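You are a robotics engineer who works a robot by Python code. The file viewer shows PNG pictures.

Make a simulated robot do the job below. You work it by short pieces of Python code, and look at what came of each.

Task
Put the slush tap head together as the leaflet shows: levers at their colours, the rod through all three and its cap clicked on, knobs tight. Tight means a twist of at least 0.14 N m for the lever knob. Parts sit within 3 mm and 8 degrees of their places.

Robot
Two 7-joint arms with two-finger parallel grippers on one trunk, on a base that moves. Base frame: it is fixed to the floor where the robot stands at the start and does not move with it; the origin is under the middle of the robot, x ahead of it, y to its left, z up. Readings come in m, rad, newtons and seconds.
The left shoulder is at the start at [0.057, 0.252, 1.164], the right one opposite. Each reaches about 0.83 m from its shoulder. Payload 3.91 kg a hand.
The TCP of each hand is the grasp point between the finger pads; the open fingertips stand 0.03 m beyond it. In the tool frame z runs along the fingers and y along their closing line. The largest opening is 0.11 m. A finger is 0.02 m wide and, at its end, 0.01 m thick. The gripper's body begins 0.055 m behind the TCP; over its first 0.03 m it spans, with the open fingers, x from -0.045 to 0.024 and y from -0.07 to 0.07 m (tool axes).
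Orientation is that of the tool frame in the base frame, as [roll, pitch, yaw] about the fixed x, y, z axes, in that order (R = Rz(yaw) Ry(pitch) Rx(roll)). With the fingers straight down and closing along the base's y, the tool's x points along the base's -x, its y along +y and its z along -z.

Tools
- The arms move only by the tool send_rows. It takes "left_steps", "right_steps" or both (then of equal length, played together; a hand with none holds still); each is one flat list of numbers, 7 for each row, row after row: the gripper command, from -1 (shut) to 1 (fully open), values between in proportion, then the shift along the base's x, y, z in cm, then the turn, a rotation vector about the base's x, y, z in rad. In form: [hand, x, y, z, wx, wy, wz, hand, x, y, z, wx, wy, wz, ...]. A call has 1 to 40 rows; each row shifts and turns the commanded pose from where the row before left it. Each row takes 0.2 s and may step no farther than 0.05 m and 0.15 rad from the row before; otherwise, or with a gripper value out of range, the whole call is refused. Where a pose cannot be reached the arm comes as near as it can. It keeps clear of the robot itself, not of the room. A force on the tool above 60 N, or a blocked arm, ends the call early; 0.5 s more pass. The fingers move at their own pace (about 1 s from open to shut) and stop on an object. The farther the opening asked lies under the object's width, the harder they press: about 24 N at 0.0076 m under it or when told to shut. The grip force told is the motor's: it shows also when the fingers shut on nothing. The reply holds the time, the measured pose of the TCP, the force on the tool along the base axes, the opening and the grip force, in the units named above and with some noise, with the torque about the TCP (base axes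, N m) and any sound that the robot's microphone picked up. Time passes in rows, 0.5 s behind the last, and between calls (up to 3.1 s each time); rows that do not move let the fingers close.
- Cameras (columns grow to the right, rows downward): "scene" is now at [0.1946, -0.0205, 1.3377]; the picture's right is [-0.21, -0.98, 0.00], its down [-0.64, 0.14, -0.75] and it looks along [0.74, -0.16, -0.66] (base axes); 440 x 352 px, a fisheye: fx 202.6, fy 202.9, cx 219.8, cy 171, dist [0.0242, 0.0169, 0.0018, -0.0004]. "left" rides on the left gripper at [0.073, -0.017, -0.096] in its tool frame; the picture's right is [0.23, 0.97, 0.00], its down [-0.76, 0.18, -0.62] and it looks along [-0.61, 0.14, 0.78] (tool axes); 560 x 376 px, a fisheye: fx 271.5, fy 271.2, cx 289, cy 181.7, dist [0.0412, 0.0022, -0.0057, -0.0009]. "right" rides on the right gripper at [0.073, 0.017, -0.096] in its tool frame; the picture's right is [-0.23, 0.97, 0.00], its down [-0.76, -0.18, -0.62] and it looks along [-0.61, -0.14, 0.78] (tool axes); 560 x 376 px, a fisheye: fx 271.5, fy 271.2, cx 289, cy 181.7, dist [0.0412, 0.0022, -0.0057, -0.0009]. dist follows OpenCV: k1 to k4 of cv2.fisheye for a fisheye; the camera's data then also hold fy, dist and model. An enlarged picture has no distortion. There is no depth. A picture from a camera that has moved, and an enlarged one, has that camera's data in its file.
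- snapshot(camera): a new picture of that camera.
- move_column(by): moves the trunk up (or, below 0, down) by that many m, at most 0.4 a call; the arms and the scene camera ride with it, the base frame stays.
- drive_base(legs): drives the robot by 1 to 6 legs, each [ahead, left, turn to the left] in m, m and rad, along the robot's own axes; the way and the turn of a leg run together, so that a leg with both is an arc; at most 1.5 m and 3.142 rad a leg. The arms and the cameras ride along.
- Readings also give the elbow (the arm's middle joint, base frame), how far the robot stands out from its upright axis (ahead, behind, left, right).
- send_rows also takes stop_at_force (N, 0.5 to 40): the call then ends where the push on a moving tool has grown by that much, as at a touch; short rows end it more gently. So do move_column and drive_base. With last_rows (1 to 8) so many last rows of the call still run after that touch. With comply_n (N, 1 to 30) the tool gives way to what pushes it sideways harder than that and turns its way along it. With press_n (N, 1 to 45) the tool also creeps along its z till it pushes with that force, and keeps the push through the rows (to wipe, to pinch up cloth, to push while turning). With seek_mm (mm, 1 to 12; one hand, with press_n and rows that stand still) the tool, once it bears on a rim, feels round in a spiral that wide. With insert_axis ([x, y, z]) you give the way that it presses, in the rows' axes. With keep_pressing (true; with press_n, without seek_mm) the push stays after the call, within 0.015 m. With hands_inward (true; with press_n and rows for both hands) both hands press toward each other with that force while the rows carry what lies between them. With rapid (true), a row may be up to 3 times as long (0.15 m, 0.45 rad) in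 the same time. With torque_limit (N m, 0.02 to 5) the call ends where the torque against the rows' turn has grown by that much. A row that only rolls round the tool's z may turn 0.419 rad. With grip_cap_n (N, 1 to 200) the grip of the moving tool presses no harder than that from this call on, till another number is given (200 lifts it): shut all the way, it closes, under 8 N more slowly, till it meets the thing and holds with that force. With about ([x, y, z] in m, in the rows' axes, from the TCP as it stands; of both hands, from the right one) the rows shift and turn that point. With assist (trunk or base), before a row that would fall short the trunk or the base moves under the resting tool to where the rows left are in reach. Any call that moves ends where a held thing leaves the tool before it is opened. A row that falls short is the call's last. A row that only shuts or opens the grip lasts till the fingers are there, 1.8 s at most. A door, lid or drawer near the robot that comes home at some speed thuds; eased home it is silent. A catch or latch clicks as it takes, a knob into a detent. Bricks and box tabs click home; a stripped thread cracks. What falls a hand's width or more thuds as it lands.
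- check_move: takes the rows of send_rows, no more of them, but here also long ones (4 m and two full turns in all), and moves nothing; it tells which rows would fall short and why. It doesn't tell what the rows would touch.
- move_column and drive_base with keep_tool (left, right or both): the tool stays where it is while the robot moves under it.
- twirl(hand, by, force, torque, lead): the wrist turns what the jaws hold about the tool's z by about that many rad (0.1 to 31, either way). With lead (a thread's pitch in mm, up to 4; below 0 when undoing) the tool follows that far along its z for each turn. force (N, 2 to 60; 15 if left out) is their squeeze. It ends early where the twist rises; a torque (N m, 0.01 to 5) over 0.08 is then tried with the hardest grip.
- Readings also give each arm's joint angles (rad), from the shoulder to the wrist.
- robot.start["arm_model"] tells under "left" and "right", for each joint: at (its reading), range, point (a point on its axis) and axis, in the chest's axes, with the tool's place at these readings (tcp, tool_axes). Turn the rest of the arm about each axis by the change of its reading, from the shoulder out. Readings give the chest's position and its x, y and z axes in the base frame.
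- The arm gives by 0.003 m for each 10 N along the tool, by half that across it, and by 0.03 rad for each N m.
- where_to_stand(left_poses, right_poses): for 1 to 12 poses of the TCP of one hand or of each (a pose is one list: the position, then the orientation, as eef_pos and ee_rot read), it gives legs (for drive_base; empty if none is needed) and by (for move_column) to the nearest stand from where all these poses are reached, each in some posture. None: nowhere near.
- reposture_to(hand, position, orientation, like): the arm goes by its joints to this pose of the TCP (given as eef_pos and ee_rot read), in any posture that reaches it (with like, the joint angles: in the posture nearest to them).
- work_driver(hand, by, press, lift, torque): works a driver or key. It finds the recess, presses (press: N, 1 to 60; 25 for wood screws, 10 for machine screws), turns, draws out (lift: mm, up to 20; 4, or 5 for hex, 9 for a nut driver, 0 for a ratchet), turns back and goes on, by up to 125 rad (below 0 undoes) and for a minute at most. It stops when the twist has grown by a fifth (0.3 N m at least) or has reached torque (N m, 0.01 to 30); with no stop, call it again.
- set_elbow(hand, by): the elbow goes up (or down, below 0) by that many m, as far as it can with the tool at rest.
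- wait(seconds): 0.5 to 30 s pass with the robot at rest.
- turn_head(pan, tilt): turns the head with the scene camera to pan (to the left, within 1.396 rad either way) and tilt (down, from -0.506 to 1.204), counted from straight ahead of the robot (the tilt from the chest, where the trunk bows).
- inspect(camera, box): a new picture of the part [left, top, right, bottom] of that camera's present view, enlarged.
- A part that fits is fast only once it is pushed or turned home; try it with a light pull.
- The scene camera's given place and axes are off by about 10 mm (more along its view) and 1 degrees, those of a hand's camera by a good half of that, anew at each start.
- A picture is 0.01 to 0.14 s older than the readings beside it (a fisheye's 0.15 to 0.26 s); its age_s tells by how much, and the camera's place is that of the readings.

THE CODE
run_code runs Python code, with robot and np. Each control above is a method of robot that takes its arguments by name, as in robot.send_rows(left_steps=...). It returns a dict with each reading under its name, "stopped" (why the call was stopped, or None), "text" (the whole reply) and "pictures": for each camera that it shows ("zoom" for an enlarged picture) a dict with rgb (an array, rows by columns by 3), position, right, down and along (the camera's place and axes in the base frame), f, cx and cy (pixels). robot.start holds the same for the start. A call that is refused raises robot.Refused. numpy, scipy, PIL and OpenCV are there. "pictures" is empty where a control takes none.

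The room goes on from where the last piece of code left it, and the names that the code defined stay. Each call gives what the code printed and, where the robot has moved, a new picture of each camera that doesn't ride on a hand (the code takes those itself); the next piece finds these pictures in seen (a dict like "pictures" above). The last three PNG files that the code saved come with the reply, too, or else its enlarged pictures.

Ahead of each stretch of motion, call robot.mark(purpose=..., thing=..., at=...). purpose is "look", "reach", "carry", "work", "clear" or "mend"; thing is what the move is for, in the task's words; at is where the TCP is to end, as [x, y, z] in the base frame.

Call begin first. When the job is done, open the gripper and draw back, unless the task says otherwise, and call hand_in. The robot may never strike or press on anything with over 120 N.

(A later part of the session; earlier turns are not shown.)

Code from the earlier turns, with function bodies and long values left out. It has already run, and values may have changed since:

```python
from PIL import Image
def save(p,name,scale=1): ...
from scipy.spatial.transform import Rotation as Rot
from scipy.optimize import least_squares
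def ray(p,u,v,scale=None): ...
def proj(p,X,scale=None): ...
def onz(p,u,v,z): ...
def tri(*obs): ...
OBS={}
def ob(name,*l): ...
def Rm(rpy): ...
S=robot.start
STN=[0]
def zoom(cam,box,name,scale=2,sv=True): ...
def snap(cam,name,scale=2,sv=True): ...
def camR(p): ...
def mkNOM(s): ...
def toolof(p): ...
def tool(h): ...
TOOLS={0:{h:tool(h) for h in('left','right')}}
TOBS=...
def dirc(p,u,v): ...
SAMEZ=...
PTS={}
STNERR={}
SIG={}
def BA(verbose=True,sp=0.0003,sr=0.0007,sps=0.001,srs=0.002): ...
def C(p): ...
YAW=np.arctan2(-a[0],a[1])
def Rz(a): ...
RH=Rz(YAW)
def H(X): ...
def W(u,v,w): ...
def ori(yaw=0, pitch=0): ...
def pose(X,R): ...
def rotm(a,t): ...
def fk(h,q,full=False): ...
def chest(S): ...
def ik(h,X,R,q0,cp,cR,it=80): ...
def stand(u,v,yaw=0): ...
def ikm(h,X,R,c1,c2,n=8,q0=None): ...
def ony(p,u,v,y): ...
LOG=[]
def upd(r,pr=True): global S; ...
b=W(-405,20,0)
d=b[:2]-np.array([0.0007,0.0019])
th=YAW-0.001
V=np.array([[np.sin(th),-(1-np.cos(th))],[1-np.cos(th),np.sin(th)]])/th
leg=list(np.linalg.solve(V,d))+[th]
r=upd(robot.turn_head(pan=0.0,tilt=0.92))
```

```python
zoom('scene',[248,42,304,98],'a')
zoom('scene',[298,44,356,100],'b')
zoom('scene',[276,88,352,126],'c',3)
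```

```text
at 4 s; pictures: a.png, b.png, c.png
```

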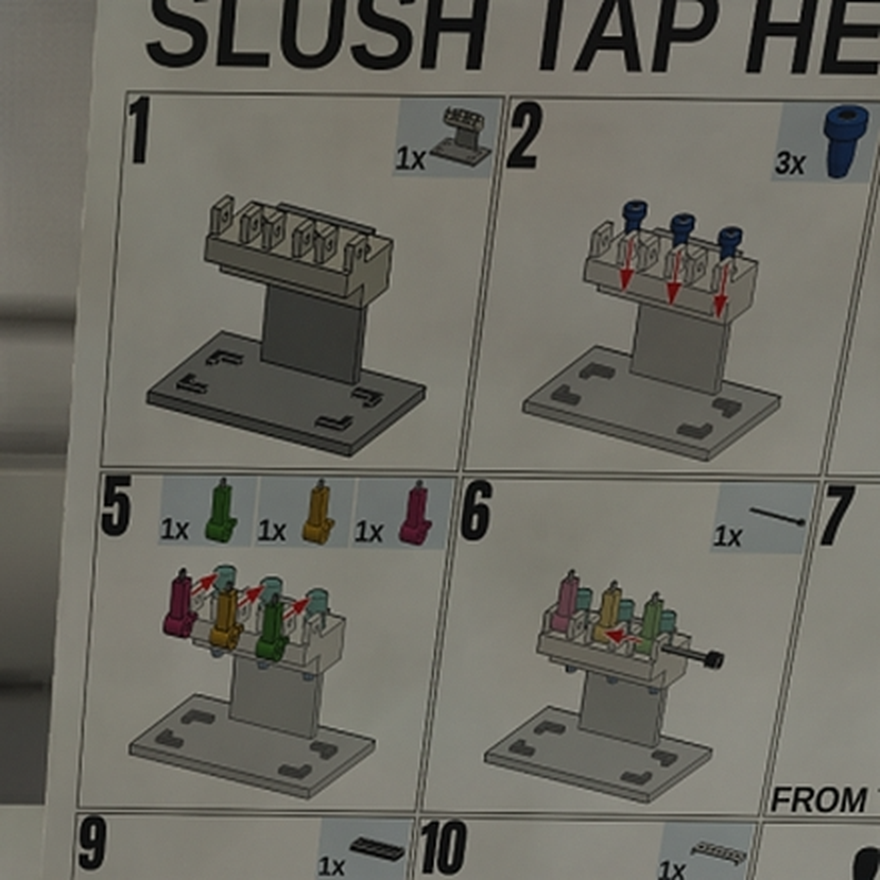

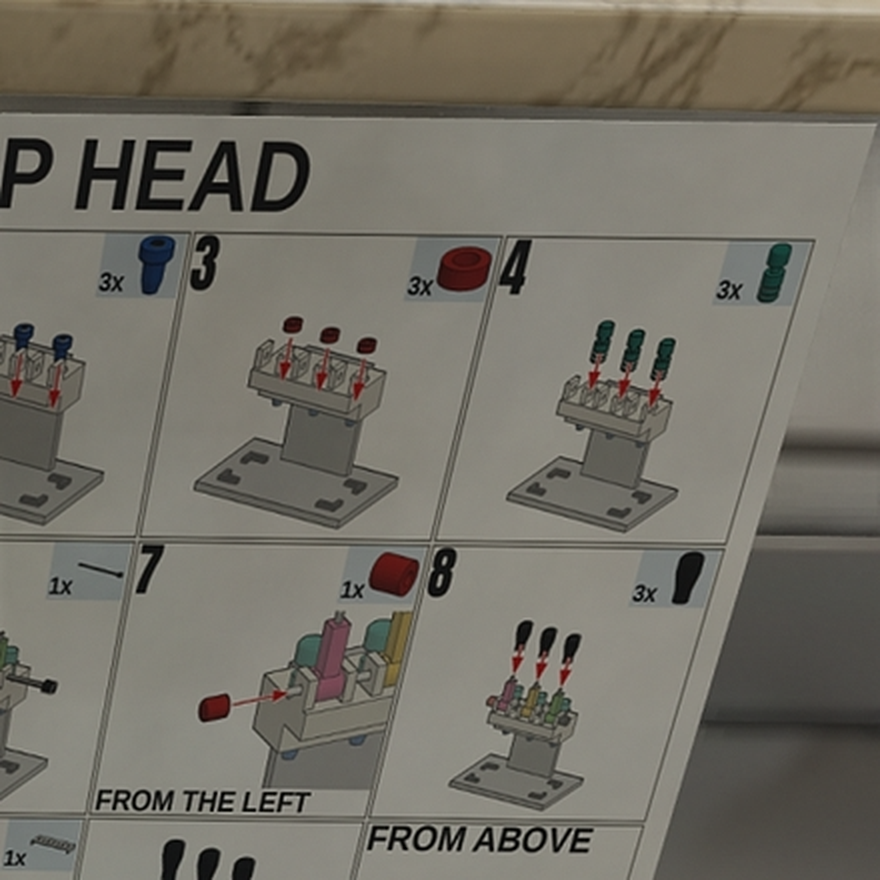

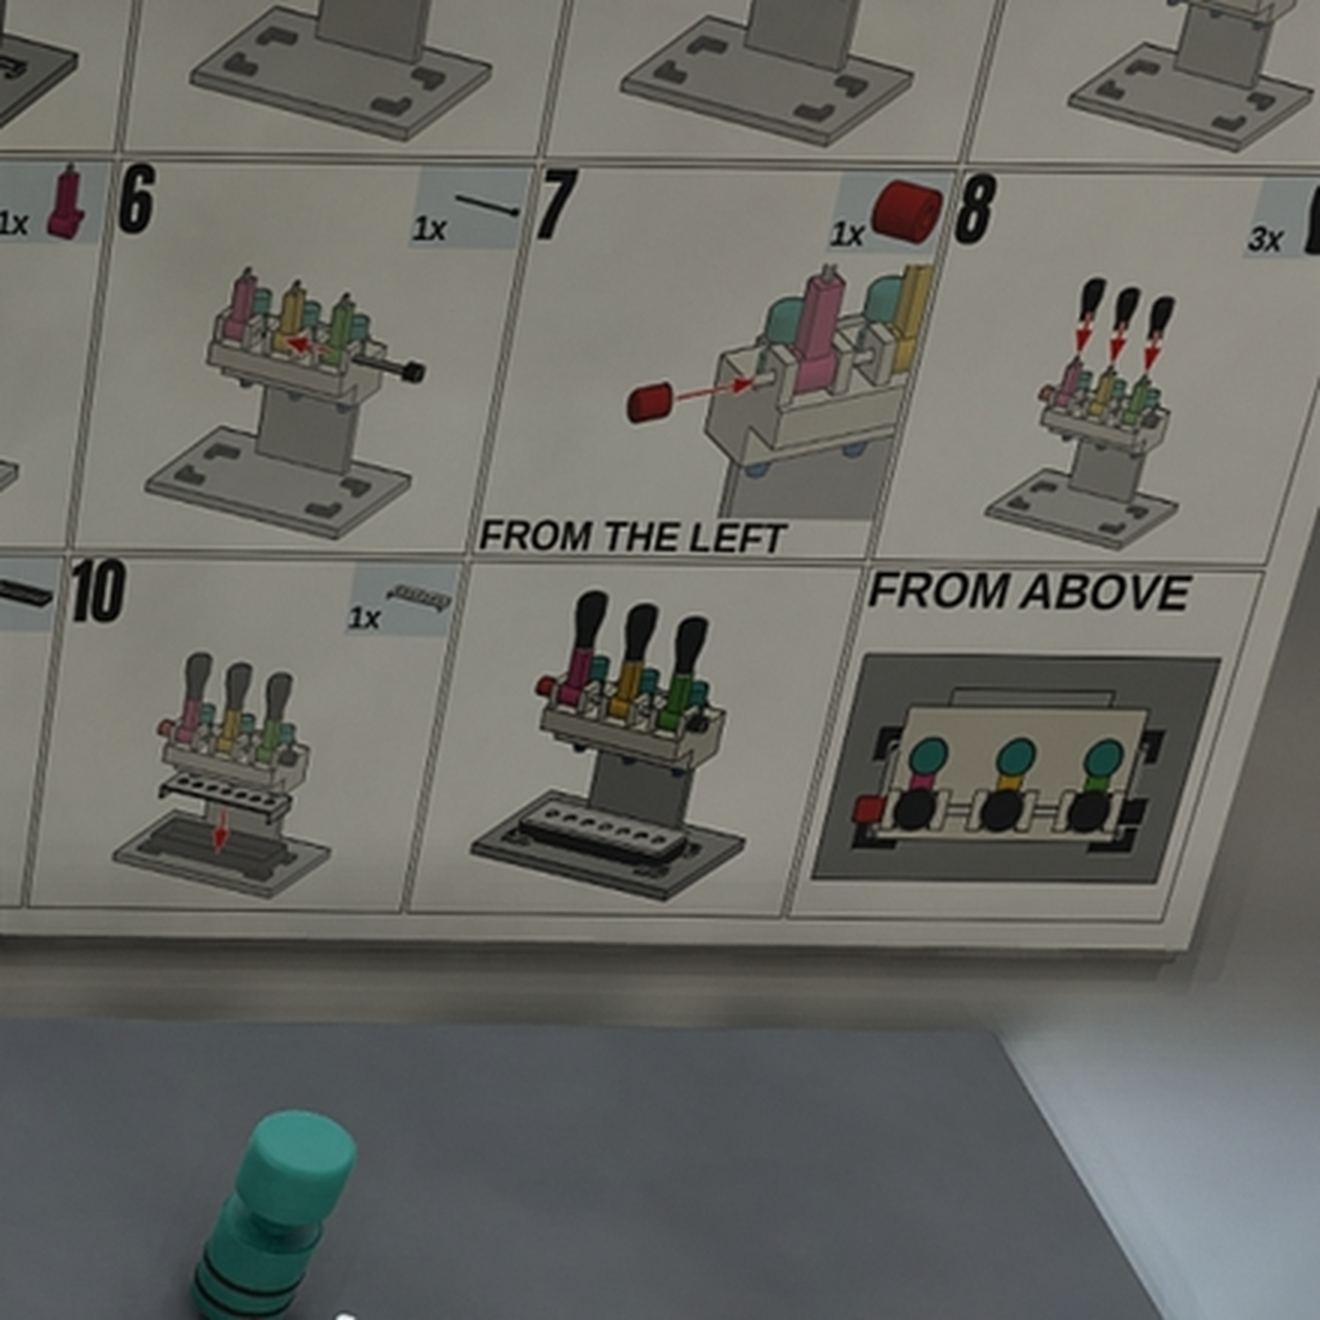

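```python
def obs(im,d):
    for k,(u,v) in d.items(): ob(k,(im,u,v))
obs('s1_head',dict(hBL=(107,160),hBR=(738,169),pTL=(81,457),pTR=(253,458),pBR=(253,492),pBL=(85,490),yTL=(345,459),yTR=(517,462),yBR=(513,495),yBL=(344,493),gTL=(605,463),gTR=(783,465),gBR=(770,499),gBL=(601,497),
c1BL=(74,268),c1BR=(110,269),c1FL=(62,364),c1FR=(102,365),c2BL=(225,270),c2BR=(262,271),c2FL=(220,366),c2FR=(259,366),c3BL=(341,272),c3BR=(377,273),c3FL=(339,367),c3FR=(378,368),
c4BL=(492,274),c4BR=(528,275),c4FL=(496,369),c4FR=(535,370),c5BL=(608,276),c5BR=(645,277),c5FL=(616,371),c5FR=(655,372),c6BL=(759,278),c6BR=(796,279),c6FL=(775,373),c6FR=(814,374)))
obs('r1_head',dict(c6FR=(233,601),c6FL=(267,595),c6BL=(245,699),c6BR=(210,705),c5FR=(387,570),c5FL=(423,562),c5BL=(388,672),c5BR=(355,676),c4FR=(509,544),c4FL=(546,536),c4BL=(503,649),c4BR=(468,654),
c3FR=(677,508),c3FL=(716,501),c3BR=(622,623),c2FR=(810,480),c2FL=(849,472),c1FR=(987,443),c1FL=(1030,436),c1BL=(953,561),c1BR=(913,567),hBR=(123,844),hBL=(720,738),
noz3=(643,991),noz2=(795,968),noz1=(956,944),ringB=(476,1053),rackBR=(550,1019),rackFL=(1026,892),plFL=(611,223)))
obs('l1_noz',dict(noz3=(358.5,643),noz2=(625,696),noz1=(882.5,749),ringB=(151,752),rackFR=(264,527),rackBR=(226,673),rackFL=(1010,684),rackBL=(945,817),knobA=(215,459)))
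obs('s1_lev',dict(pisB=(190,235),pisC=(174,545),pisA=(645,482),studY=(215,340),studG=(437,343),studP=(659,346),rodtip=(258,631)))
obs('r1_lev',dict(pisC=(925,424),pisA=(298,644),pisB=(820,888),studP=(293,823),studG=(568,777),studY=(857,730),rodtip=(768,343)))
obs('l1_lev',dict(ringR=(477,394),rodtip=(666,716),pisA=(387,746),pisC=(707,767),pisB=(720,1021),studP=(384,846),studG=(540,881),studY=(686,914),hBR=(760,741),c6FR=(639,428),c6BR=(669,543),c5FR=(749,465),c5BR=(768,573),c4FR=(829,492),c3FR=(931,527),c2FR=(1004,550)))
obs('l_head',dict(c6FR=(281,487),c5FR=(406,499),c4FR=(501,512),c3FR=(619,524),c2FR=(712,532),c1FR=(828,545),c1FL=(853,548)))
for k,i in (('pBR','l_head'),('yBR','l_head'),('gBR','l_head'),('pTL','l_head')): OBS[k]=[o for o in OBS[k] if o[0]!=i]
for k in ('knobA','rodtip','pisA','pisB','pisC','studP','studG','studY','cap','plFL','plFR','plBR'): SIG[k]=3
SAMEZ.append([f'c{i}{c}' for i in range(1,7) for c in('FL','FR','BL','BR')])
BA(False)
for k,v in STNERR.items(): print(k,(v*1000).round(1))
for k in PTS: print(k,H(PTS[k]))
zoom('left',[130,0,250,20],'l1_head')
zoom('left',[360,0,450,60],'l1_cap')
zoom('right',[160,30,310,110],'r1_ring')
```

```text
left [ 1.2  2.4  2.9 -2.4  0.6 13.6] sd [0.4 0.4 0.6 2.3 1.6 1.2]
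right [ 7.4 -3.6  3.6 10.9 -4.1 -9.5] sd [0.4 0.4 0.6 2.2 1.8 1.4]
scene [ -3.4   4.5   2.1  -5.    1.6 -10.6] sd [1.  0.9 0.8 2.8 2.1 1.8]
rms mm 0.45 worst [('studY', 'l1_lev', np.float64(1.76)), ('studG', 'l1_lev', np.float64(1.66)), ('pisB', 'l1_lev', np.float64(1.56)), ('studP', 'l1_lev', np.float64(1.51)), ('ringR', 'l1_lev', np.float64(1.31)), ('pisB', 'l_head', np.float64(1.3))]
tool res [0.29 0.45 0.45 0.53 0.27 0.67 0.28 0.44 1.1  0.67 1.68]
('left', 0) [ 0.  -0.  -0.  -0.2 -0.2  0.2]
('right', 0) [ 0.1  0.2 -0.  -0.3  0.6  0.1]
('scene', 0) [-0.3  0.5  0.2 -1.1 -0.4 -1.7]
('left', 1) [ 0.  -0.1 -0.2  0.3  0.2 -0.2]
('right', 1) [-0.2 -0.1  0.1  0.2 -1.   0. ]
('scene', 1) [-0.6 -0.1  1.2  0.6 -0.4 -0.1]
noz1 [ 227.5  350.2 -111. ]
noz2 [ 227.5  290.2 -111. ]
noz3 [ 227.8  230.5 -111. ]
ringB [ 276.6  195.5 -133.8]
ringL [  -6.8  318.6 -133.8]
cap [  -4.5  391.1 -125.6]
ringR [ -59.1 -247.3 -133.8]
rackFL [ 210.3  374.9 -119.8]
rackBL [ 245.5  375.3 -119.8]
rackBR [ 245.6  205.7 -119.8]
rackFR [ 210.3  205.8 -119.8]
rackFLb [ 209.8  375.4 -140.8]
gTL [-50.5 -36.5  -3.1]
gBL [-51.2 -36.6 -15.9]
gTR [-50.5 -72.6  -3.2]
gBR [-51.4 -72.5 -15.9]
yTL [-50.7  18.2  -3.1]
yTR [-50.8 -17.5  -3.2]
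yBR [-51.7 -17.5 -15.9]
yBL [-51.3  18.2 -15.9]
pTL [-50.9  73.2  -3.1]
pBL [-51.7  73.4 -15.9]
pTR [-50.9  37.4  -3.2]
pBR [-51.7  37.7 -15.9]
hBL [28.5 74.8 -1.7]
hBR [ 28.8 -73.9  -1.7]
plFR [ -74.2 -108.6 -132.3]
plFL [ -75.2  109.  -132.3]
plBR [  58.6 -108.3 -132.3]
pisA [  83.8 -324.5  -91.7]
pisB [ 197.7 -201.9  -91.7]
pisC [  54.8 -164.   -91.7]
studP [ 128.7 -337.8  -75.1]
studG [ 128.5 -263.   -75.1]
studY [ 128.5 -188.4  -75.1]
rodtip [  38.9 -195.6 -116.3]
knobA [187.5 189.8 -95.1]
holeL [-32.7  74.7  11.5]
hole2 [-32.8  43.4  11.4]
hole3 [-32.6  19.8  11.5]
hole4 [-32.5 -11.3  11.5]
hole5 [-32.4 -35.2  11.5]
hole6 [-32.5 -66.3  11.5]
c1BL [-20.8  74.9  21.8]
c1BR [-21.   67.4  21.8]
c1FL [-44.7  74.6  21.9]
c1FR [-44.8  66.9  21.8]
c2FL [-44.6  43.4  21.8]
c2FR [-44.6  35.9  21.9]
c3BR [-21.   12.3  21.8]
c3FL [-44.3  19.9  21.8]
c3FR [-44.5  12.3  21.9]
c4BL [-20.7 -11.5  21.8]
c4BR [-20.9 -18.9  21.9]
c4FL [-44.2 -11.2  21.8]
c4FR [-44.3 -18.8  21.8]
c5BL [-20.7 -35.4  21.8]
c5BR [-21.  -42.9  21.9]
c5FL [-44.2 -35.   21.8]
c5FR [-44.4 -42.5  21.8]
c6BL [-20.8 -66.4  21.9]
c6BR [-20.9 -74.   21.9]
c6FL [-44.2 -66.4  21.8]
c6FR [-44.3 -73.8  21.9]
at 4 s; pictures: l1_head.png, l1_cap.png, r1_ring.png
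```

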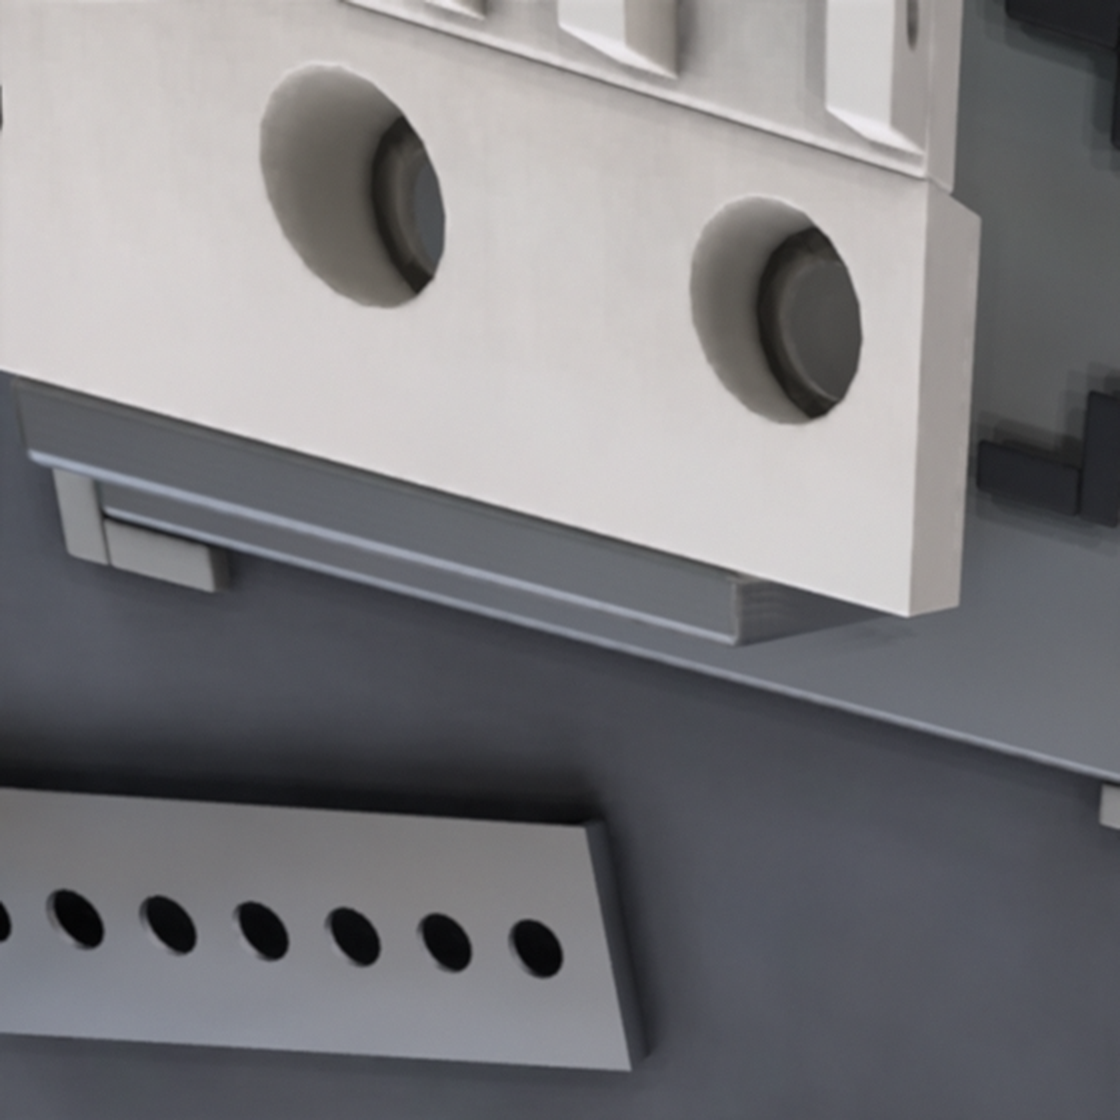

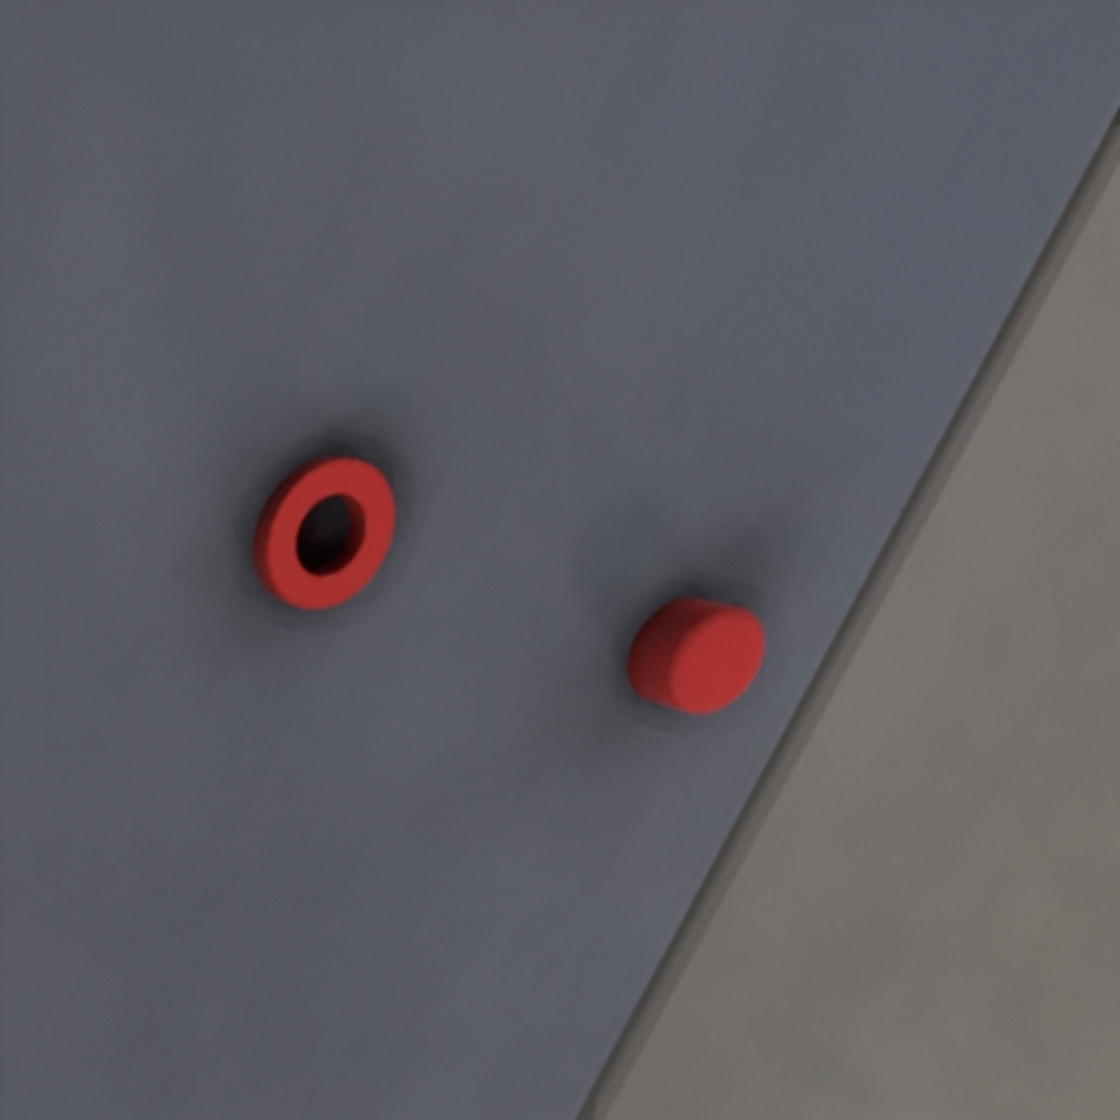

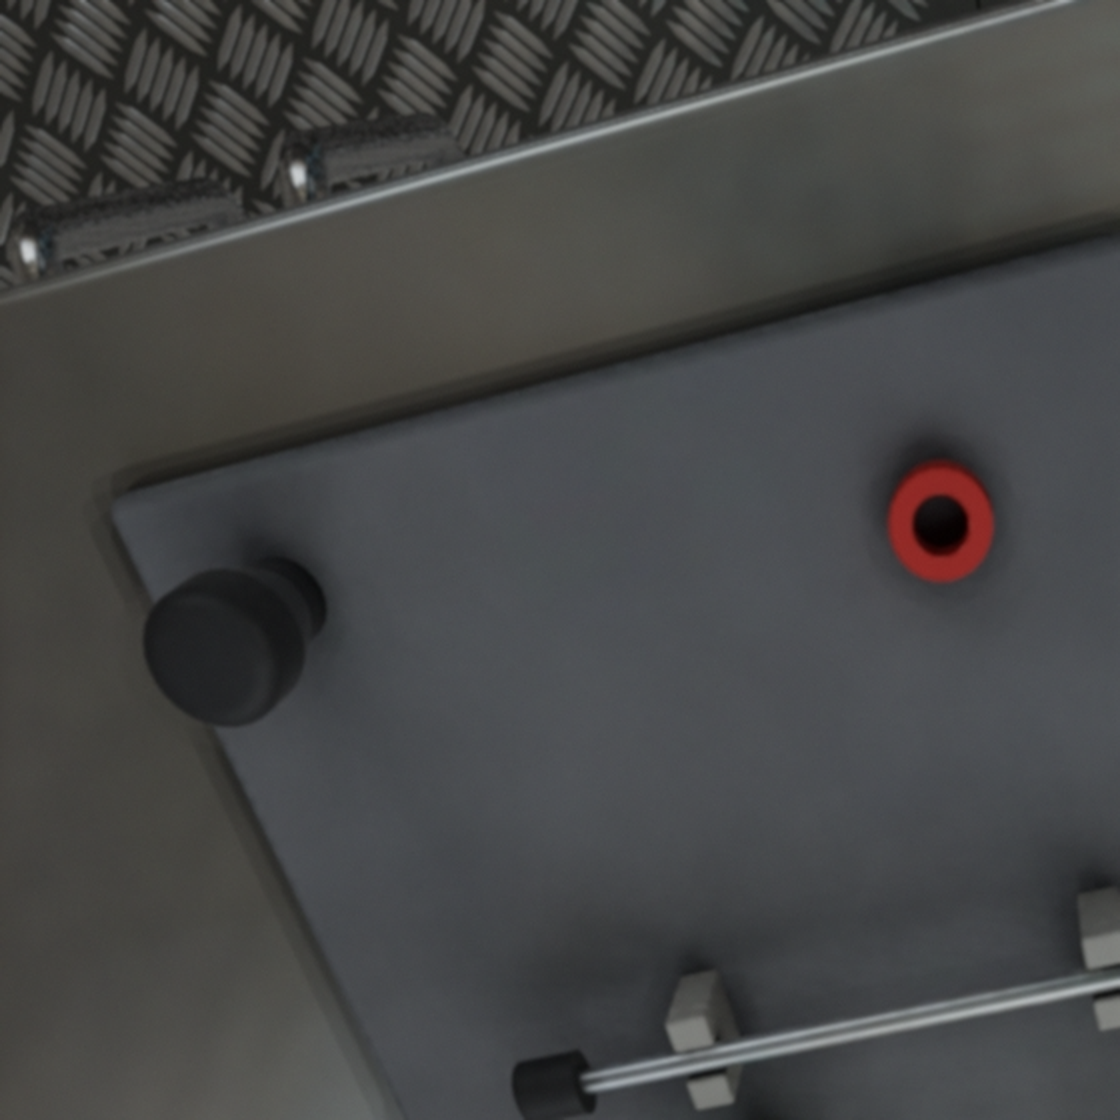

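```python
from scipy.ndimage import map_coordinates, gaussian_filter, gaussian_filter1d
from PIL import ImageDraw
obs('l1_head',dict(hBL=(909,616)))
obs('l1_cap',dict(ringL=(331,535),cap=(718,660)))
obs('r1_ring',dict(ringR=(941,525),knobC=(208,652)))
obs('s_right',dict(knobC=(606,430))); SIG['knobC']=4
obs('s_base',dict(knobB=(293,160))); obs('r1_head',dict(knobB=(235,1008))); obs('l1_lev',dict(knobB=(1092,1081))); SIG['knobB']=4
def projn(p,X):
    q=np.atleast_2d(X)-p['position']; x,y,z=q@p['right'],q@p['down'],q@p['along']
    if p.get('model')=='fisheye':
        r=np.hypot(x,y); t=np.arctan2(r,z); k=p['dist']; td=t*(1+k[0]*t**2+k[1]*t**4+k[2]*t**6+k[3]*t**8); a,b=td*x/r,td*y/r
    else: a,b=x/z,y/z
    return np.c_[a*p['f']+p['cx'],b*p.get('fy',p['f'])+p['cy']]
def circ(c,r,n=(0,0,1),N=90,a0=0,a1=360):
    n=np.array(n,float); n/=np.linalg.norm(n); e1=RH[:,0]-n*(n@RH[:,0])
    e1/=np.linalg.norm(e1); e2=np.cross(n,e1); t=np.radians(np.linspace(a0,a1,N,endpoint=False))
    return np.array(c)+r*(np.outer(np.cos(t),e1)+np.outer(np.sin(t),e2))
def edges(p,P,Pn,rng=6,fn=None,sign=0,thr=1.5):
    # P: 3D pts, Pn: 3D pts slightly along the outward normal; returns found px, mask
    im=p['rgb'].astype(float); uv=projn(p,P); 
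    tg=np.gradient(uv,axis=0); nrm=np.c_[tg[:,1],-tg[:,0]]; nrm/=np.linalg.norm(nrm,axis=1)[:,None]+1e-12
    nrm*=np.sign(((projn(p,Pn)-uv)*nrm).sum(1))[:,None]
    s=np.arange(-rng-2,rng+2.01,0.25); pts=uv[:,None,:]+s[None,:,None]*nrm[:,None,:]
    ch=[im[...,i] for i in range(3)] if fn is None else [fn(im)]
    g=np.array([gaussian_filter1d(map_coordinates(gaussian_filter(c,0.6),[pts[...,1],pts[...,0]],order=1,mode='nearest'),3,axis=1,order=1)*4 for c in ch])
    g=np.sqrt((g**2).mean(0)) if sign==0 else g.mean(0)*sign
    g[:,:8]=-1;g[:,-8:]=-1
    j=g.argmax(1); i=np.arange(len(j)); jj=np.clip(j,1,len(s)-2)
    a,b,c=g[i,jj-1],g[i,jj],g[i,jj+1]; off=np.clip(0.5*(a-c)/(a-2*b+c-1e-9),-1,1)
    d=s[j]+off*0.25; h,w=im.shape[:2]
    ok=(b>thr)&(j>8)&(j<len(s)-9)&(uv[:,0]>2)&(uv[:,0]<w-3)&(uv[:,1]>2)&(uv[:,1]<h-3)
    return uv+d[:,None]*nrm,nrm,ok
def fitc(ims,c,r,free='xy',n=(0,0,1),rngs=(8,4,2.5),arc=(0,360),fn=None,sign=0,thr=1.5,pr=True,draw=None):
    c=np.array(c,float); ps=[C(i) if isinstance(i,str) else i for i in ims]
    idx=['xyzr'.index(k) for k in free]; x=np.r_[c,r]
    for rg in rngs:
        E=[edges(p,circ(x[:3],x[3],n,90,*arc),circ(x[:3],x[3]+1e-4,n,90,*arc),rg,fn,sign,thr) for p in ps]
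        def f(y):
            z=x.copy(); z[idx]=y; P=circ(z[:3],z[3],n,90,*arc)
            return np.concatenate([((projn(p,P)-e)*nr).sum(1)[ok] for p,(e,nr,ok) in zip(ps,E)])
        sol=least_squares(f,x[idx],loss='cauchy',f_scale=0.5,x_scale=1e-3); x[idx]=sol.x
    res=np.abs(f(x[idx]))
    if pr: print('circle',H(x[:3]),'d',round(x[3]*2000,2),'inl',int((res<0.7).sum()),'/',len(res),'med',np.median(res).round(2))
    return x[:3].copy(),x[3]
def show(name,curves=(),pts=(),out=None,crop=None,sc=None):
    p=C(name) if isinstance(name,str) else name; s=sc or p['scale']
    im=Image.fromarray(p['rgb']); im=im.resize((int(im.width*s),int(im.height*s)),Image.LANCZOS); d=ImageDraw.Draw(im)
    for cv in curves:
        for u,v in (projn(p,cv)+0.5)*s-0.5: d.ellipse([u-1,v-1,u+1,v+1],fill=(255,255,0))
    for X in pts:
        u,v=(projn(p,X)[0]+0.5)*s-0.5; d.line([u-6,v,u+6,v],fill=(255,0,0)); d.line([u,v-6,u,v+6],fill=(255,0,0))
    if crop: im=im.crop(crop)
    im.save((out or name)+'.png')
BA(False)
BO=[]
for v in (55,0,-55):
    c=W(-0.3,v*0.995+0.4,-1.7)
    for ims in (['s1_head'],['r1_head'],['l1_lev'],['l_head'],['l1_head']):
        if ims==['l1_head'] and v<0: continue
        print(ims,end=' '); fitc(ims,c,0.0108,'xyr',sign=1)
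    print('ALL',end=' '); BO.append(fitc(['s1_head','r1_head','l1_lev','l_head'],c,0.0108,'xyzr',sign=1))
for k in ('noz1','noz2','noz3'): print(k,H(PTS[k]),end=' '); fitc(['l1_noz','l_noz','s_noz'],PTS[k],0.01,'r',rngs=(3,2))
for k,i in (('ringB','l1_noz'),('ringL','l1_cap'),('ringR','r1_ring')): print(k,H(PTS[k]),end=' '); fitc([i],PTS[k],0.01,'xyr',rngs=(3,2))
for k in ('pisA','pisB','pisC'): print(k,H(PTS[k]),end=' '); fitc(['r1_lev','s1_lev'],PTS[k],0.0095,'xyzr',rngs=(3,2))
```

```text
left [ 1.1  2.3  2.9 -3.2  0.9 13.6] sd [0.4 0.4 0.6 2.1 1.4 1.2]
right [ 7.3 -3.6  3.6 10.9 -3.5 -9.2] sd [0.4 0.4 0.6 2.1 1.8 1.4]
scene [ -3.6   4.5   2.1  -4.8   1.7 -10.3] sd [1.  0.9 0.8 2.7 2.1 1.8]
rms mm 0.46 worst [('knobB', 'l1_lev', np.float64(1.82)), ('studY', 'l1_lev', np.float64(1.75)), ('studG', 'l1_lev', np.float64(1.67)), ('pisB', 'l1_lev', np.float64(1.59)), ('studP', 'l1_lev', np.float64(1.55)), ('knobB', 's_base', np.float64(1.38))]
tool res [0.27 0.48 0.41 0.55 0.27 0.65 0.31 0.48 1.05 0.6  1.82]
['s1_head'] circle [-0.7 55.7 -1.7] d 23.19 inl 86 / 88 med 0.08
['r1_head'] circle [-0.7 55.2 -1.7] d 22.76 inl 78 / 83 med 0.07
['l1_lev'] circle [-0.8 55.4 -1.7] d 22.68 inl 90 / 90 med 0.06
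['l_head'] circle [-0.5 55.2 -1.7] d 22.76 inl 74 / 77 med 0.05
['l1_head'] circle [-0.7 55.6 -1.7] d 23.05 inl 90 / 90 med 0.19
ALL circle [-0.7 55.3 -1.7] d 22.82 inl 288 / 335 med 0.19
['s1_head'] circle [-0.5  0.8 -1.7] d 23.23 inl 88 / 90 med 0.08
['r1_head'] circle [-0.6  0.4 -1.7] d 22.8 inl 74 / 76 med 0.05
['l1_lev'] circle [-0.7  0.5 -1.7] d 22.68 inl 90 / 90 med 0.06
['l_head'] circle [-0.4  0.3 -1.7] d 22.8 inl 76 / 81 med 0.07
['l1_head'] circle [-0.5  0.7 -1.7] d 23.11 inl 86 / 89 med 0.2
ALL circle [-0.6  0.5 -1.7] d 22.84 inl 301 / 336 med 0.2
['s1_head'] circle [ -0.4 -54.1  -1.7] d 23.21 inl 78 / 80 med 0.09
['r1_head'] circle [ -0.5 -54.5  -1.7] d 22.75 inl 77 / 77 med 0.06
['l1_lev'] circle [ -0.6 -54.3  -1.7] d 22.71 inl 90 / 90 med 0.07
['l_head'] circle [ -0.3 -54.5  -1.7] d 22.77 inl 80 / 86 med 0.06
ALL circle [ -0.5 -54.4  -1.7] d 22.8 inl 304 / 332 med 0.17
noz1 [ 227.7  350.3 -110.9] circle [ 227.7  350.3 -110.9] d 21.85 inl 226 / 267 med 0.27
noz2 [ 227.6  290.3 -110.9] circle [ 227.6  290.3 -110.9] d 21.8 inl 247 / 266 med 0.28
noz3 [ 228.   230.6 -110.9] circle [ 228.   230.6 -110.9] d 21.82 inl 254 / 267 med 0.22
ringB [ 276.6  195.7 -133.4] circle [ 277.1  195.6 -133.4] d 21.46 inl 90 / 90 med 0.04
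ringL [  -6.8  318.9 -133.4] circle [  -6.7  318.9 -133.4] d 21.53 inl 87 / 90 med 0.07
ringR [ -59.4 -246.5 -133.4] circle [ -59.3 -246.5 -133.4] d 21.53 inl 90 / 90 med 0.05
pisA [  84.1 -324.6  -91.9] circle [  83.6 -324.7  -91.4] d 21.06 inl 129 / 174 med 0.24
pisB [ 198.  -201.9  -91.9] circle [ 198.4 -201.8  -91.4] d 20.4 inl 140 / 179 med 0.33
pisC [  55.1 -163.9  -91.9] circle [  55.2 -163.5  -91.8] d 20.32 inl 146 / 176 med 0.29
at 4 s; pictures: none, as the robot has not moved
```

```python
O=BO[1][0].copy(); YAW+=np.radians(0.12); RH=Rz(YAW)
from scipy.interpolate import PchipInterpolator
from scipy.spatial.transform import Slerp
GR={'left':1.0,'right':1.0}
def G(mm): return float(np.clip(2*mm/110-1,-1,1))
def cur(h): return TOOLS[STN[0]][h]
def plan(h,way,R1=None,g=None,step=0.035,rstep=0.11,n=None,gspan=(0,1),rspan=(0,1),start=None,ease=True,rnd=0.03):
    X0,R0=start or cur(h); P=np.array([X0]+[np.array(w) for w in way])
    # polyline with rounded corners
    pts=[P[0]]
    for i in range(1,len(P)-1):
        a,b,c=P[i-1],P[i],P[i+1]; la,lc=np.linalg.norm(a-b),np.linalg.norm(c-b)
        p0=b+(a-b)/la*min(rnd,la*0.5); p1=b+(c-b)/lc*min(rnd,lc*0.5)
        for t in np.linspace(0,1,12): pts.append((1-t)**2*p0+2*t*(1-t)*b+t*t*p1)
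    pts.append(P[-1]); pts=np.array(pts); s=np.r_[0,np.cumsum(np.linalg.norm(np.diff(pts,axis=0),axis=1)+1e-12)]
    rv=Rot.from_matrix((R0 if R1 is None else R1)@R0.T).as_rotvec(); ang=np.linalg.norm(rv)
    if n is None:
        n=int(np.ceil(max(s[-1]/step,ang/rstep/(rspan[1]-rspan[0]),1)))
        if ease and n>1: n+=2
    v=np.ones(n)
    if ease and n>=4: v[0]=v[-1]=0.35; v[1]=v[-2]=0.75
    f=np.r_[0,np.cumsum(v)/v.sum()]
    Q=np.c_[[np.interp(f*s[-1],s,pts[:,k]) for k in range(3)]].T
    fr=np.clip((f-rspan[0])/(rspan[1]-rspan[0]),0,1); fg=np.clip((f-gspan[0])/(gspan[1]-gspan[0]),0,1)
    g0=GR[h]; g1=g0 if g is None else g
    return np.array([[g0+(g1-g0)*fg[i+1],*(Q[i+1]-Q[i])*100,*(rv*(fr[i+1]-fr[i]))] for i in range(n)])
def still(h,n=1,g=None): return np.array([[GR[h] if g is None else g,0,0,0,0,0,0]]*n,float)
def flat(r): return [float(x) for x in np.array(r).ravel()]
def brief(r,hs):
    for h in hs:
        X,R=cur(h)
        print(h,'tcp',H(X),'tip',H(X+R[:,2]*0.03),'F',(RH.T@np.array(r[h+'_contact_force'])).round(1),'M',(RH.T@np.array(r[h+'_moment'])).round(2),'w',r[h+'_grip_width'],'gf',r[h+'_finger_force'],'q',r[h+'_joint angles'])
    known=('time_s','left_','right_','trunk travel','robot x','stands out','chest','head pan')
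    print('t',r.get('time_s'),'stopped',r['stopped'],[l for l in r['text'].split('\n') if not l.startswith(known)],'chest',r.get('chest position'))
def send(left=None,right=None,**kw):
    a={}; rows={'left':left,'right':right}
    if left is not None and right is not None:
        n=max(len(left),len(right))
        for h in rows: rows[h]=np.vstack([rows[h]]+[[rows[h][-1][0],0,0,0,0,0,0]]*(n-len(rows[h])))
    for h,v in rows.items():
        if v is not None: a[h+'_steps']=flat(v)
    r=robot.send_rows(**a,**kw)
    for h,v in rows.items():
        if v is not None: GR[h]=float(v[-1][0])
    upd(r,False); brief(r,[h for h in rows if rows[h] is not None]); return r
def check(h,rows): print(robot.check_move(**{h+'_steps':flat(rows)})['text'])
def mark(p,t,X): robot.mark(purpose=p,thing=t,at=[round(float(x),4) for x in X])
def rerr(h,R): return (RH.T@Rot.from_matrix(cur(h)[1]@R.T).as_rotvec()*1000).round(1)
def zat(cam,X,size,name,scale=2,sv=True):
    p=robot.snapshot(camera=cam)['pictures'][cam]; p['cam']=cam; p['stn']=STN[0]
    uv=projn(C(p),X)[0]; h,w=p['rgb'].shape[:2]
    b=[max(0,uv[0]-size/2),max(0,uv[1]-size/2),min(w,uv[0]+size/2),min(h,uv[1]+size/2)]
    return zoom(cam,b,name,scale,sv)
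UP=np.array([0,0,1.])
tgt=PTS['noz3']+UP*(0.03+0.022)
rows=plan('left',[tgt+UP*0.06,tgt],ori(),G(38),gspan=(0,0.7)); print(rows.round(2)); check('left',rows)
```

```text
[[ 0.94  0.56  0.32 -0.91  0.    0.   -0.  ]
 [ 0.82  1.2   0.69 -1.95  0.    0.   -0.  ]
 [ 0.65  1.59  0.92 -2.6   0.    0.   -0.  ]
 [ 0.48  1.59  0.92 -2.6   0.    0.   -0.  ]
 [ 0.32  1.59  0.92 -2.6   0.    0.   -0.  ]
 [ 0.15  1.59  0.92 -2.6   0.    0.   -0.  ]
 [-0.02  1.59  0.92 -2.6   0.    0.   -0.  ]
 [-0.19  1.59  0.92 -2.6   0.    0.   -0.  ]
 [-0.31  1.59  0.92 -2.6   0.    0.   -0.  ]
 [-0.31  1.42  0.82 -2.72  0.    0.   -0.  ]
 [-0.31  0.6   0.35 -3.09  0.    0.   -0.  ]
 [-0.31  0.01  0.01 -2.39  0.    0.   -0.  ]
 [-0.31  0.    0.   -1.12  0.    0.   -0.  ]]
every row is in reach
at 4 s; pictures: scene
```

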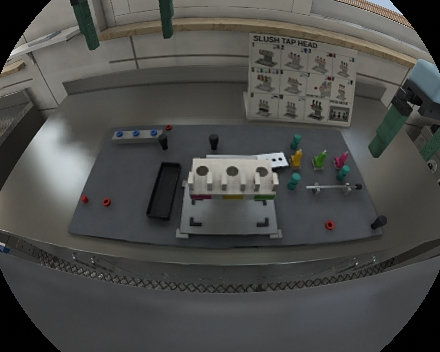

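```python
mark('reach','blue nozzle',tgt)
r=send(left=rows); print(H(tgt),rerr('left',ori()))
snap('left','a')
zat('left',PTS['noz3'],110,'l2_noz')
show('l2_noz',[circ(PTS['noz3'],0.011)],[PTS['noz3']])
```

```text
left tcp [229.9 231.1 -56.3] tip [230.  231.2 -86.3] F [-0.1  0.2  0.1] M [-0.05 -0.01  0.01] w 0.0376 gf 0.0 q [2.08, 0.431, -1.791, 1.075, -1.415, 1.45, -2.517]
t 7.1 stopped None ["left joints allow a turn about the tool's z of: [0.349, -5.585]"] chest [0.2562, -0.2126, 1.171]
[229.  229.7 -57.1] [ 3.2 -2.6  4.6]
at 7 s; pictures: scene, a.png, l2_noz.png
```

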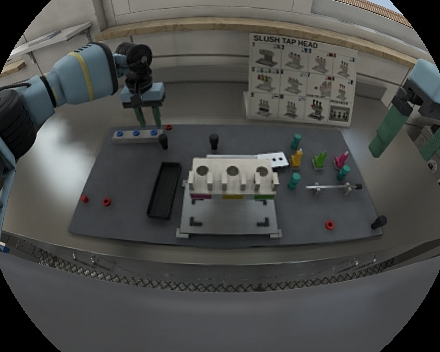

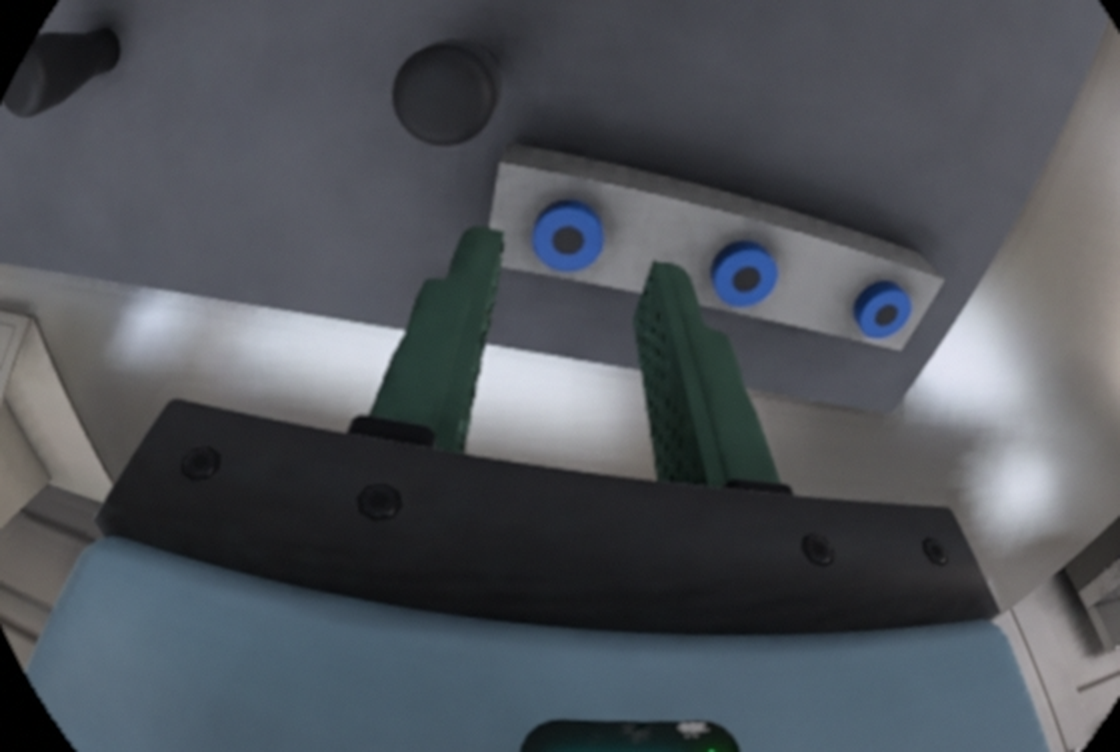

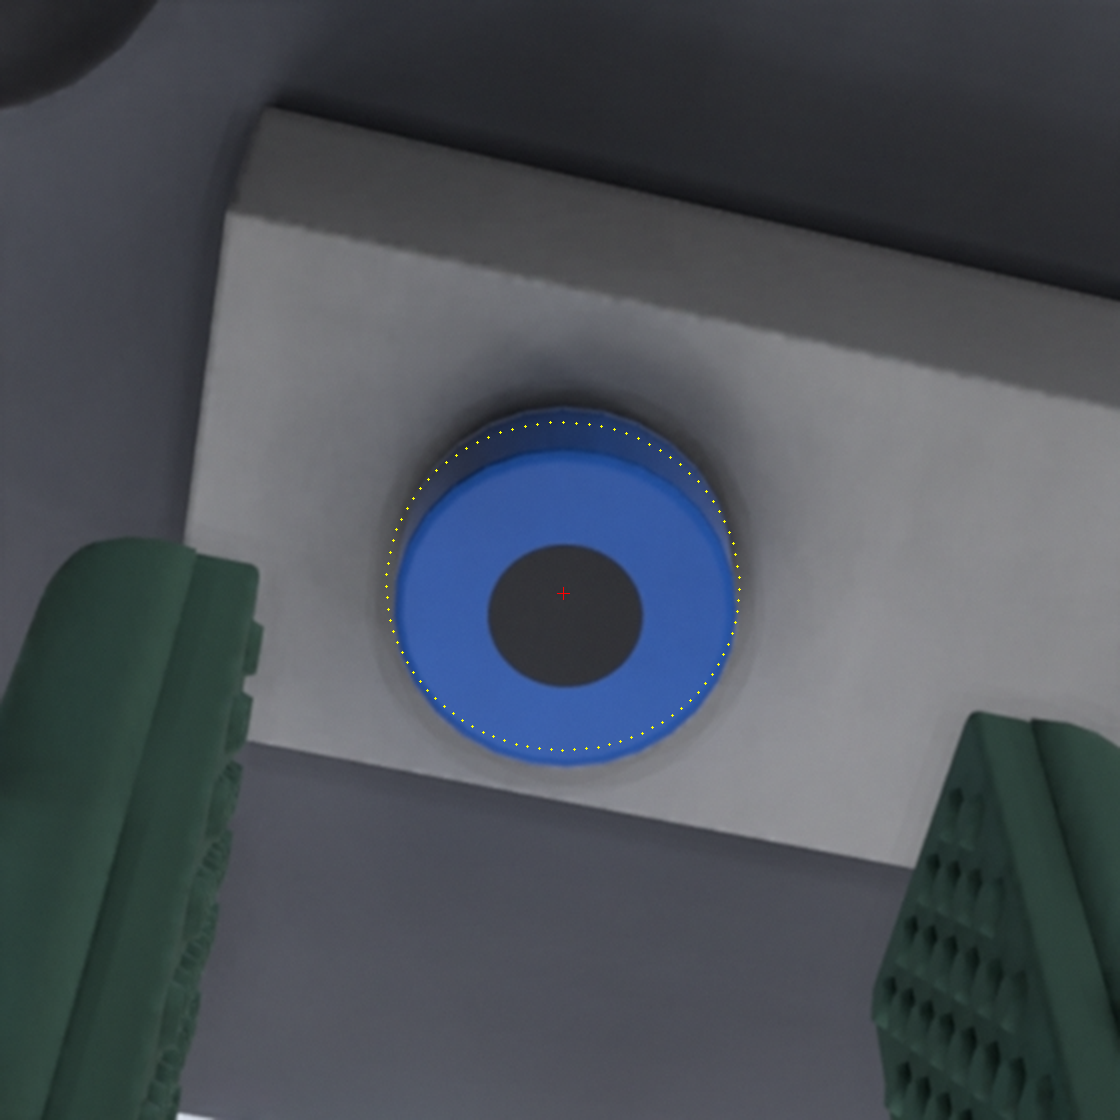

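```python
zoom('left',[340,100,480,190],'l2_b')
zoom('left',[180,0,320,140],'l2_c')
obs('l2_noz',dict(noz3=(565,615.5),rackFR=(226,209)))
TOBS+=[('l2_noz',261,568,'left',(0.01,-0.0188,0.03)),('l2_noz',973,710,'left',(0.01,0.0188,0.03)),('l2_noz',870,1003,'left',(-0.01,0.0188,0.03))]
```

```text
at 7 s; pictures: l2_b.png, l2_c.png
```

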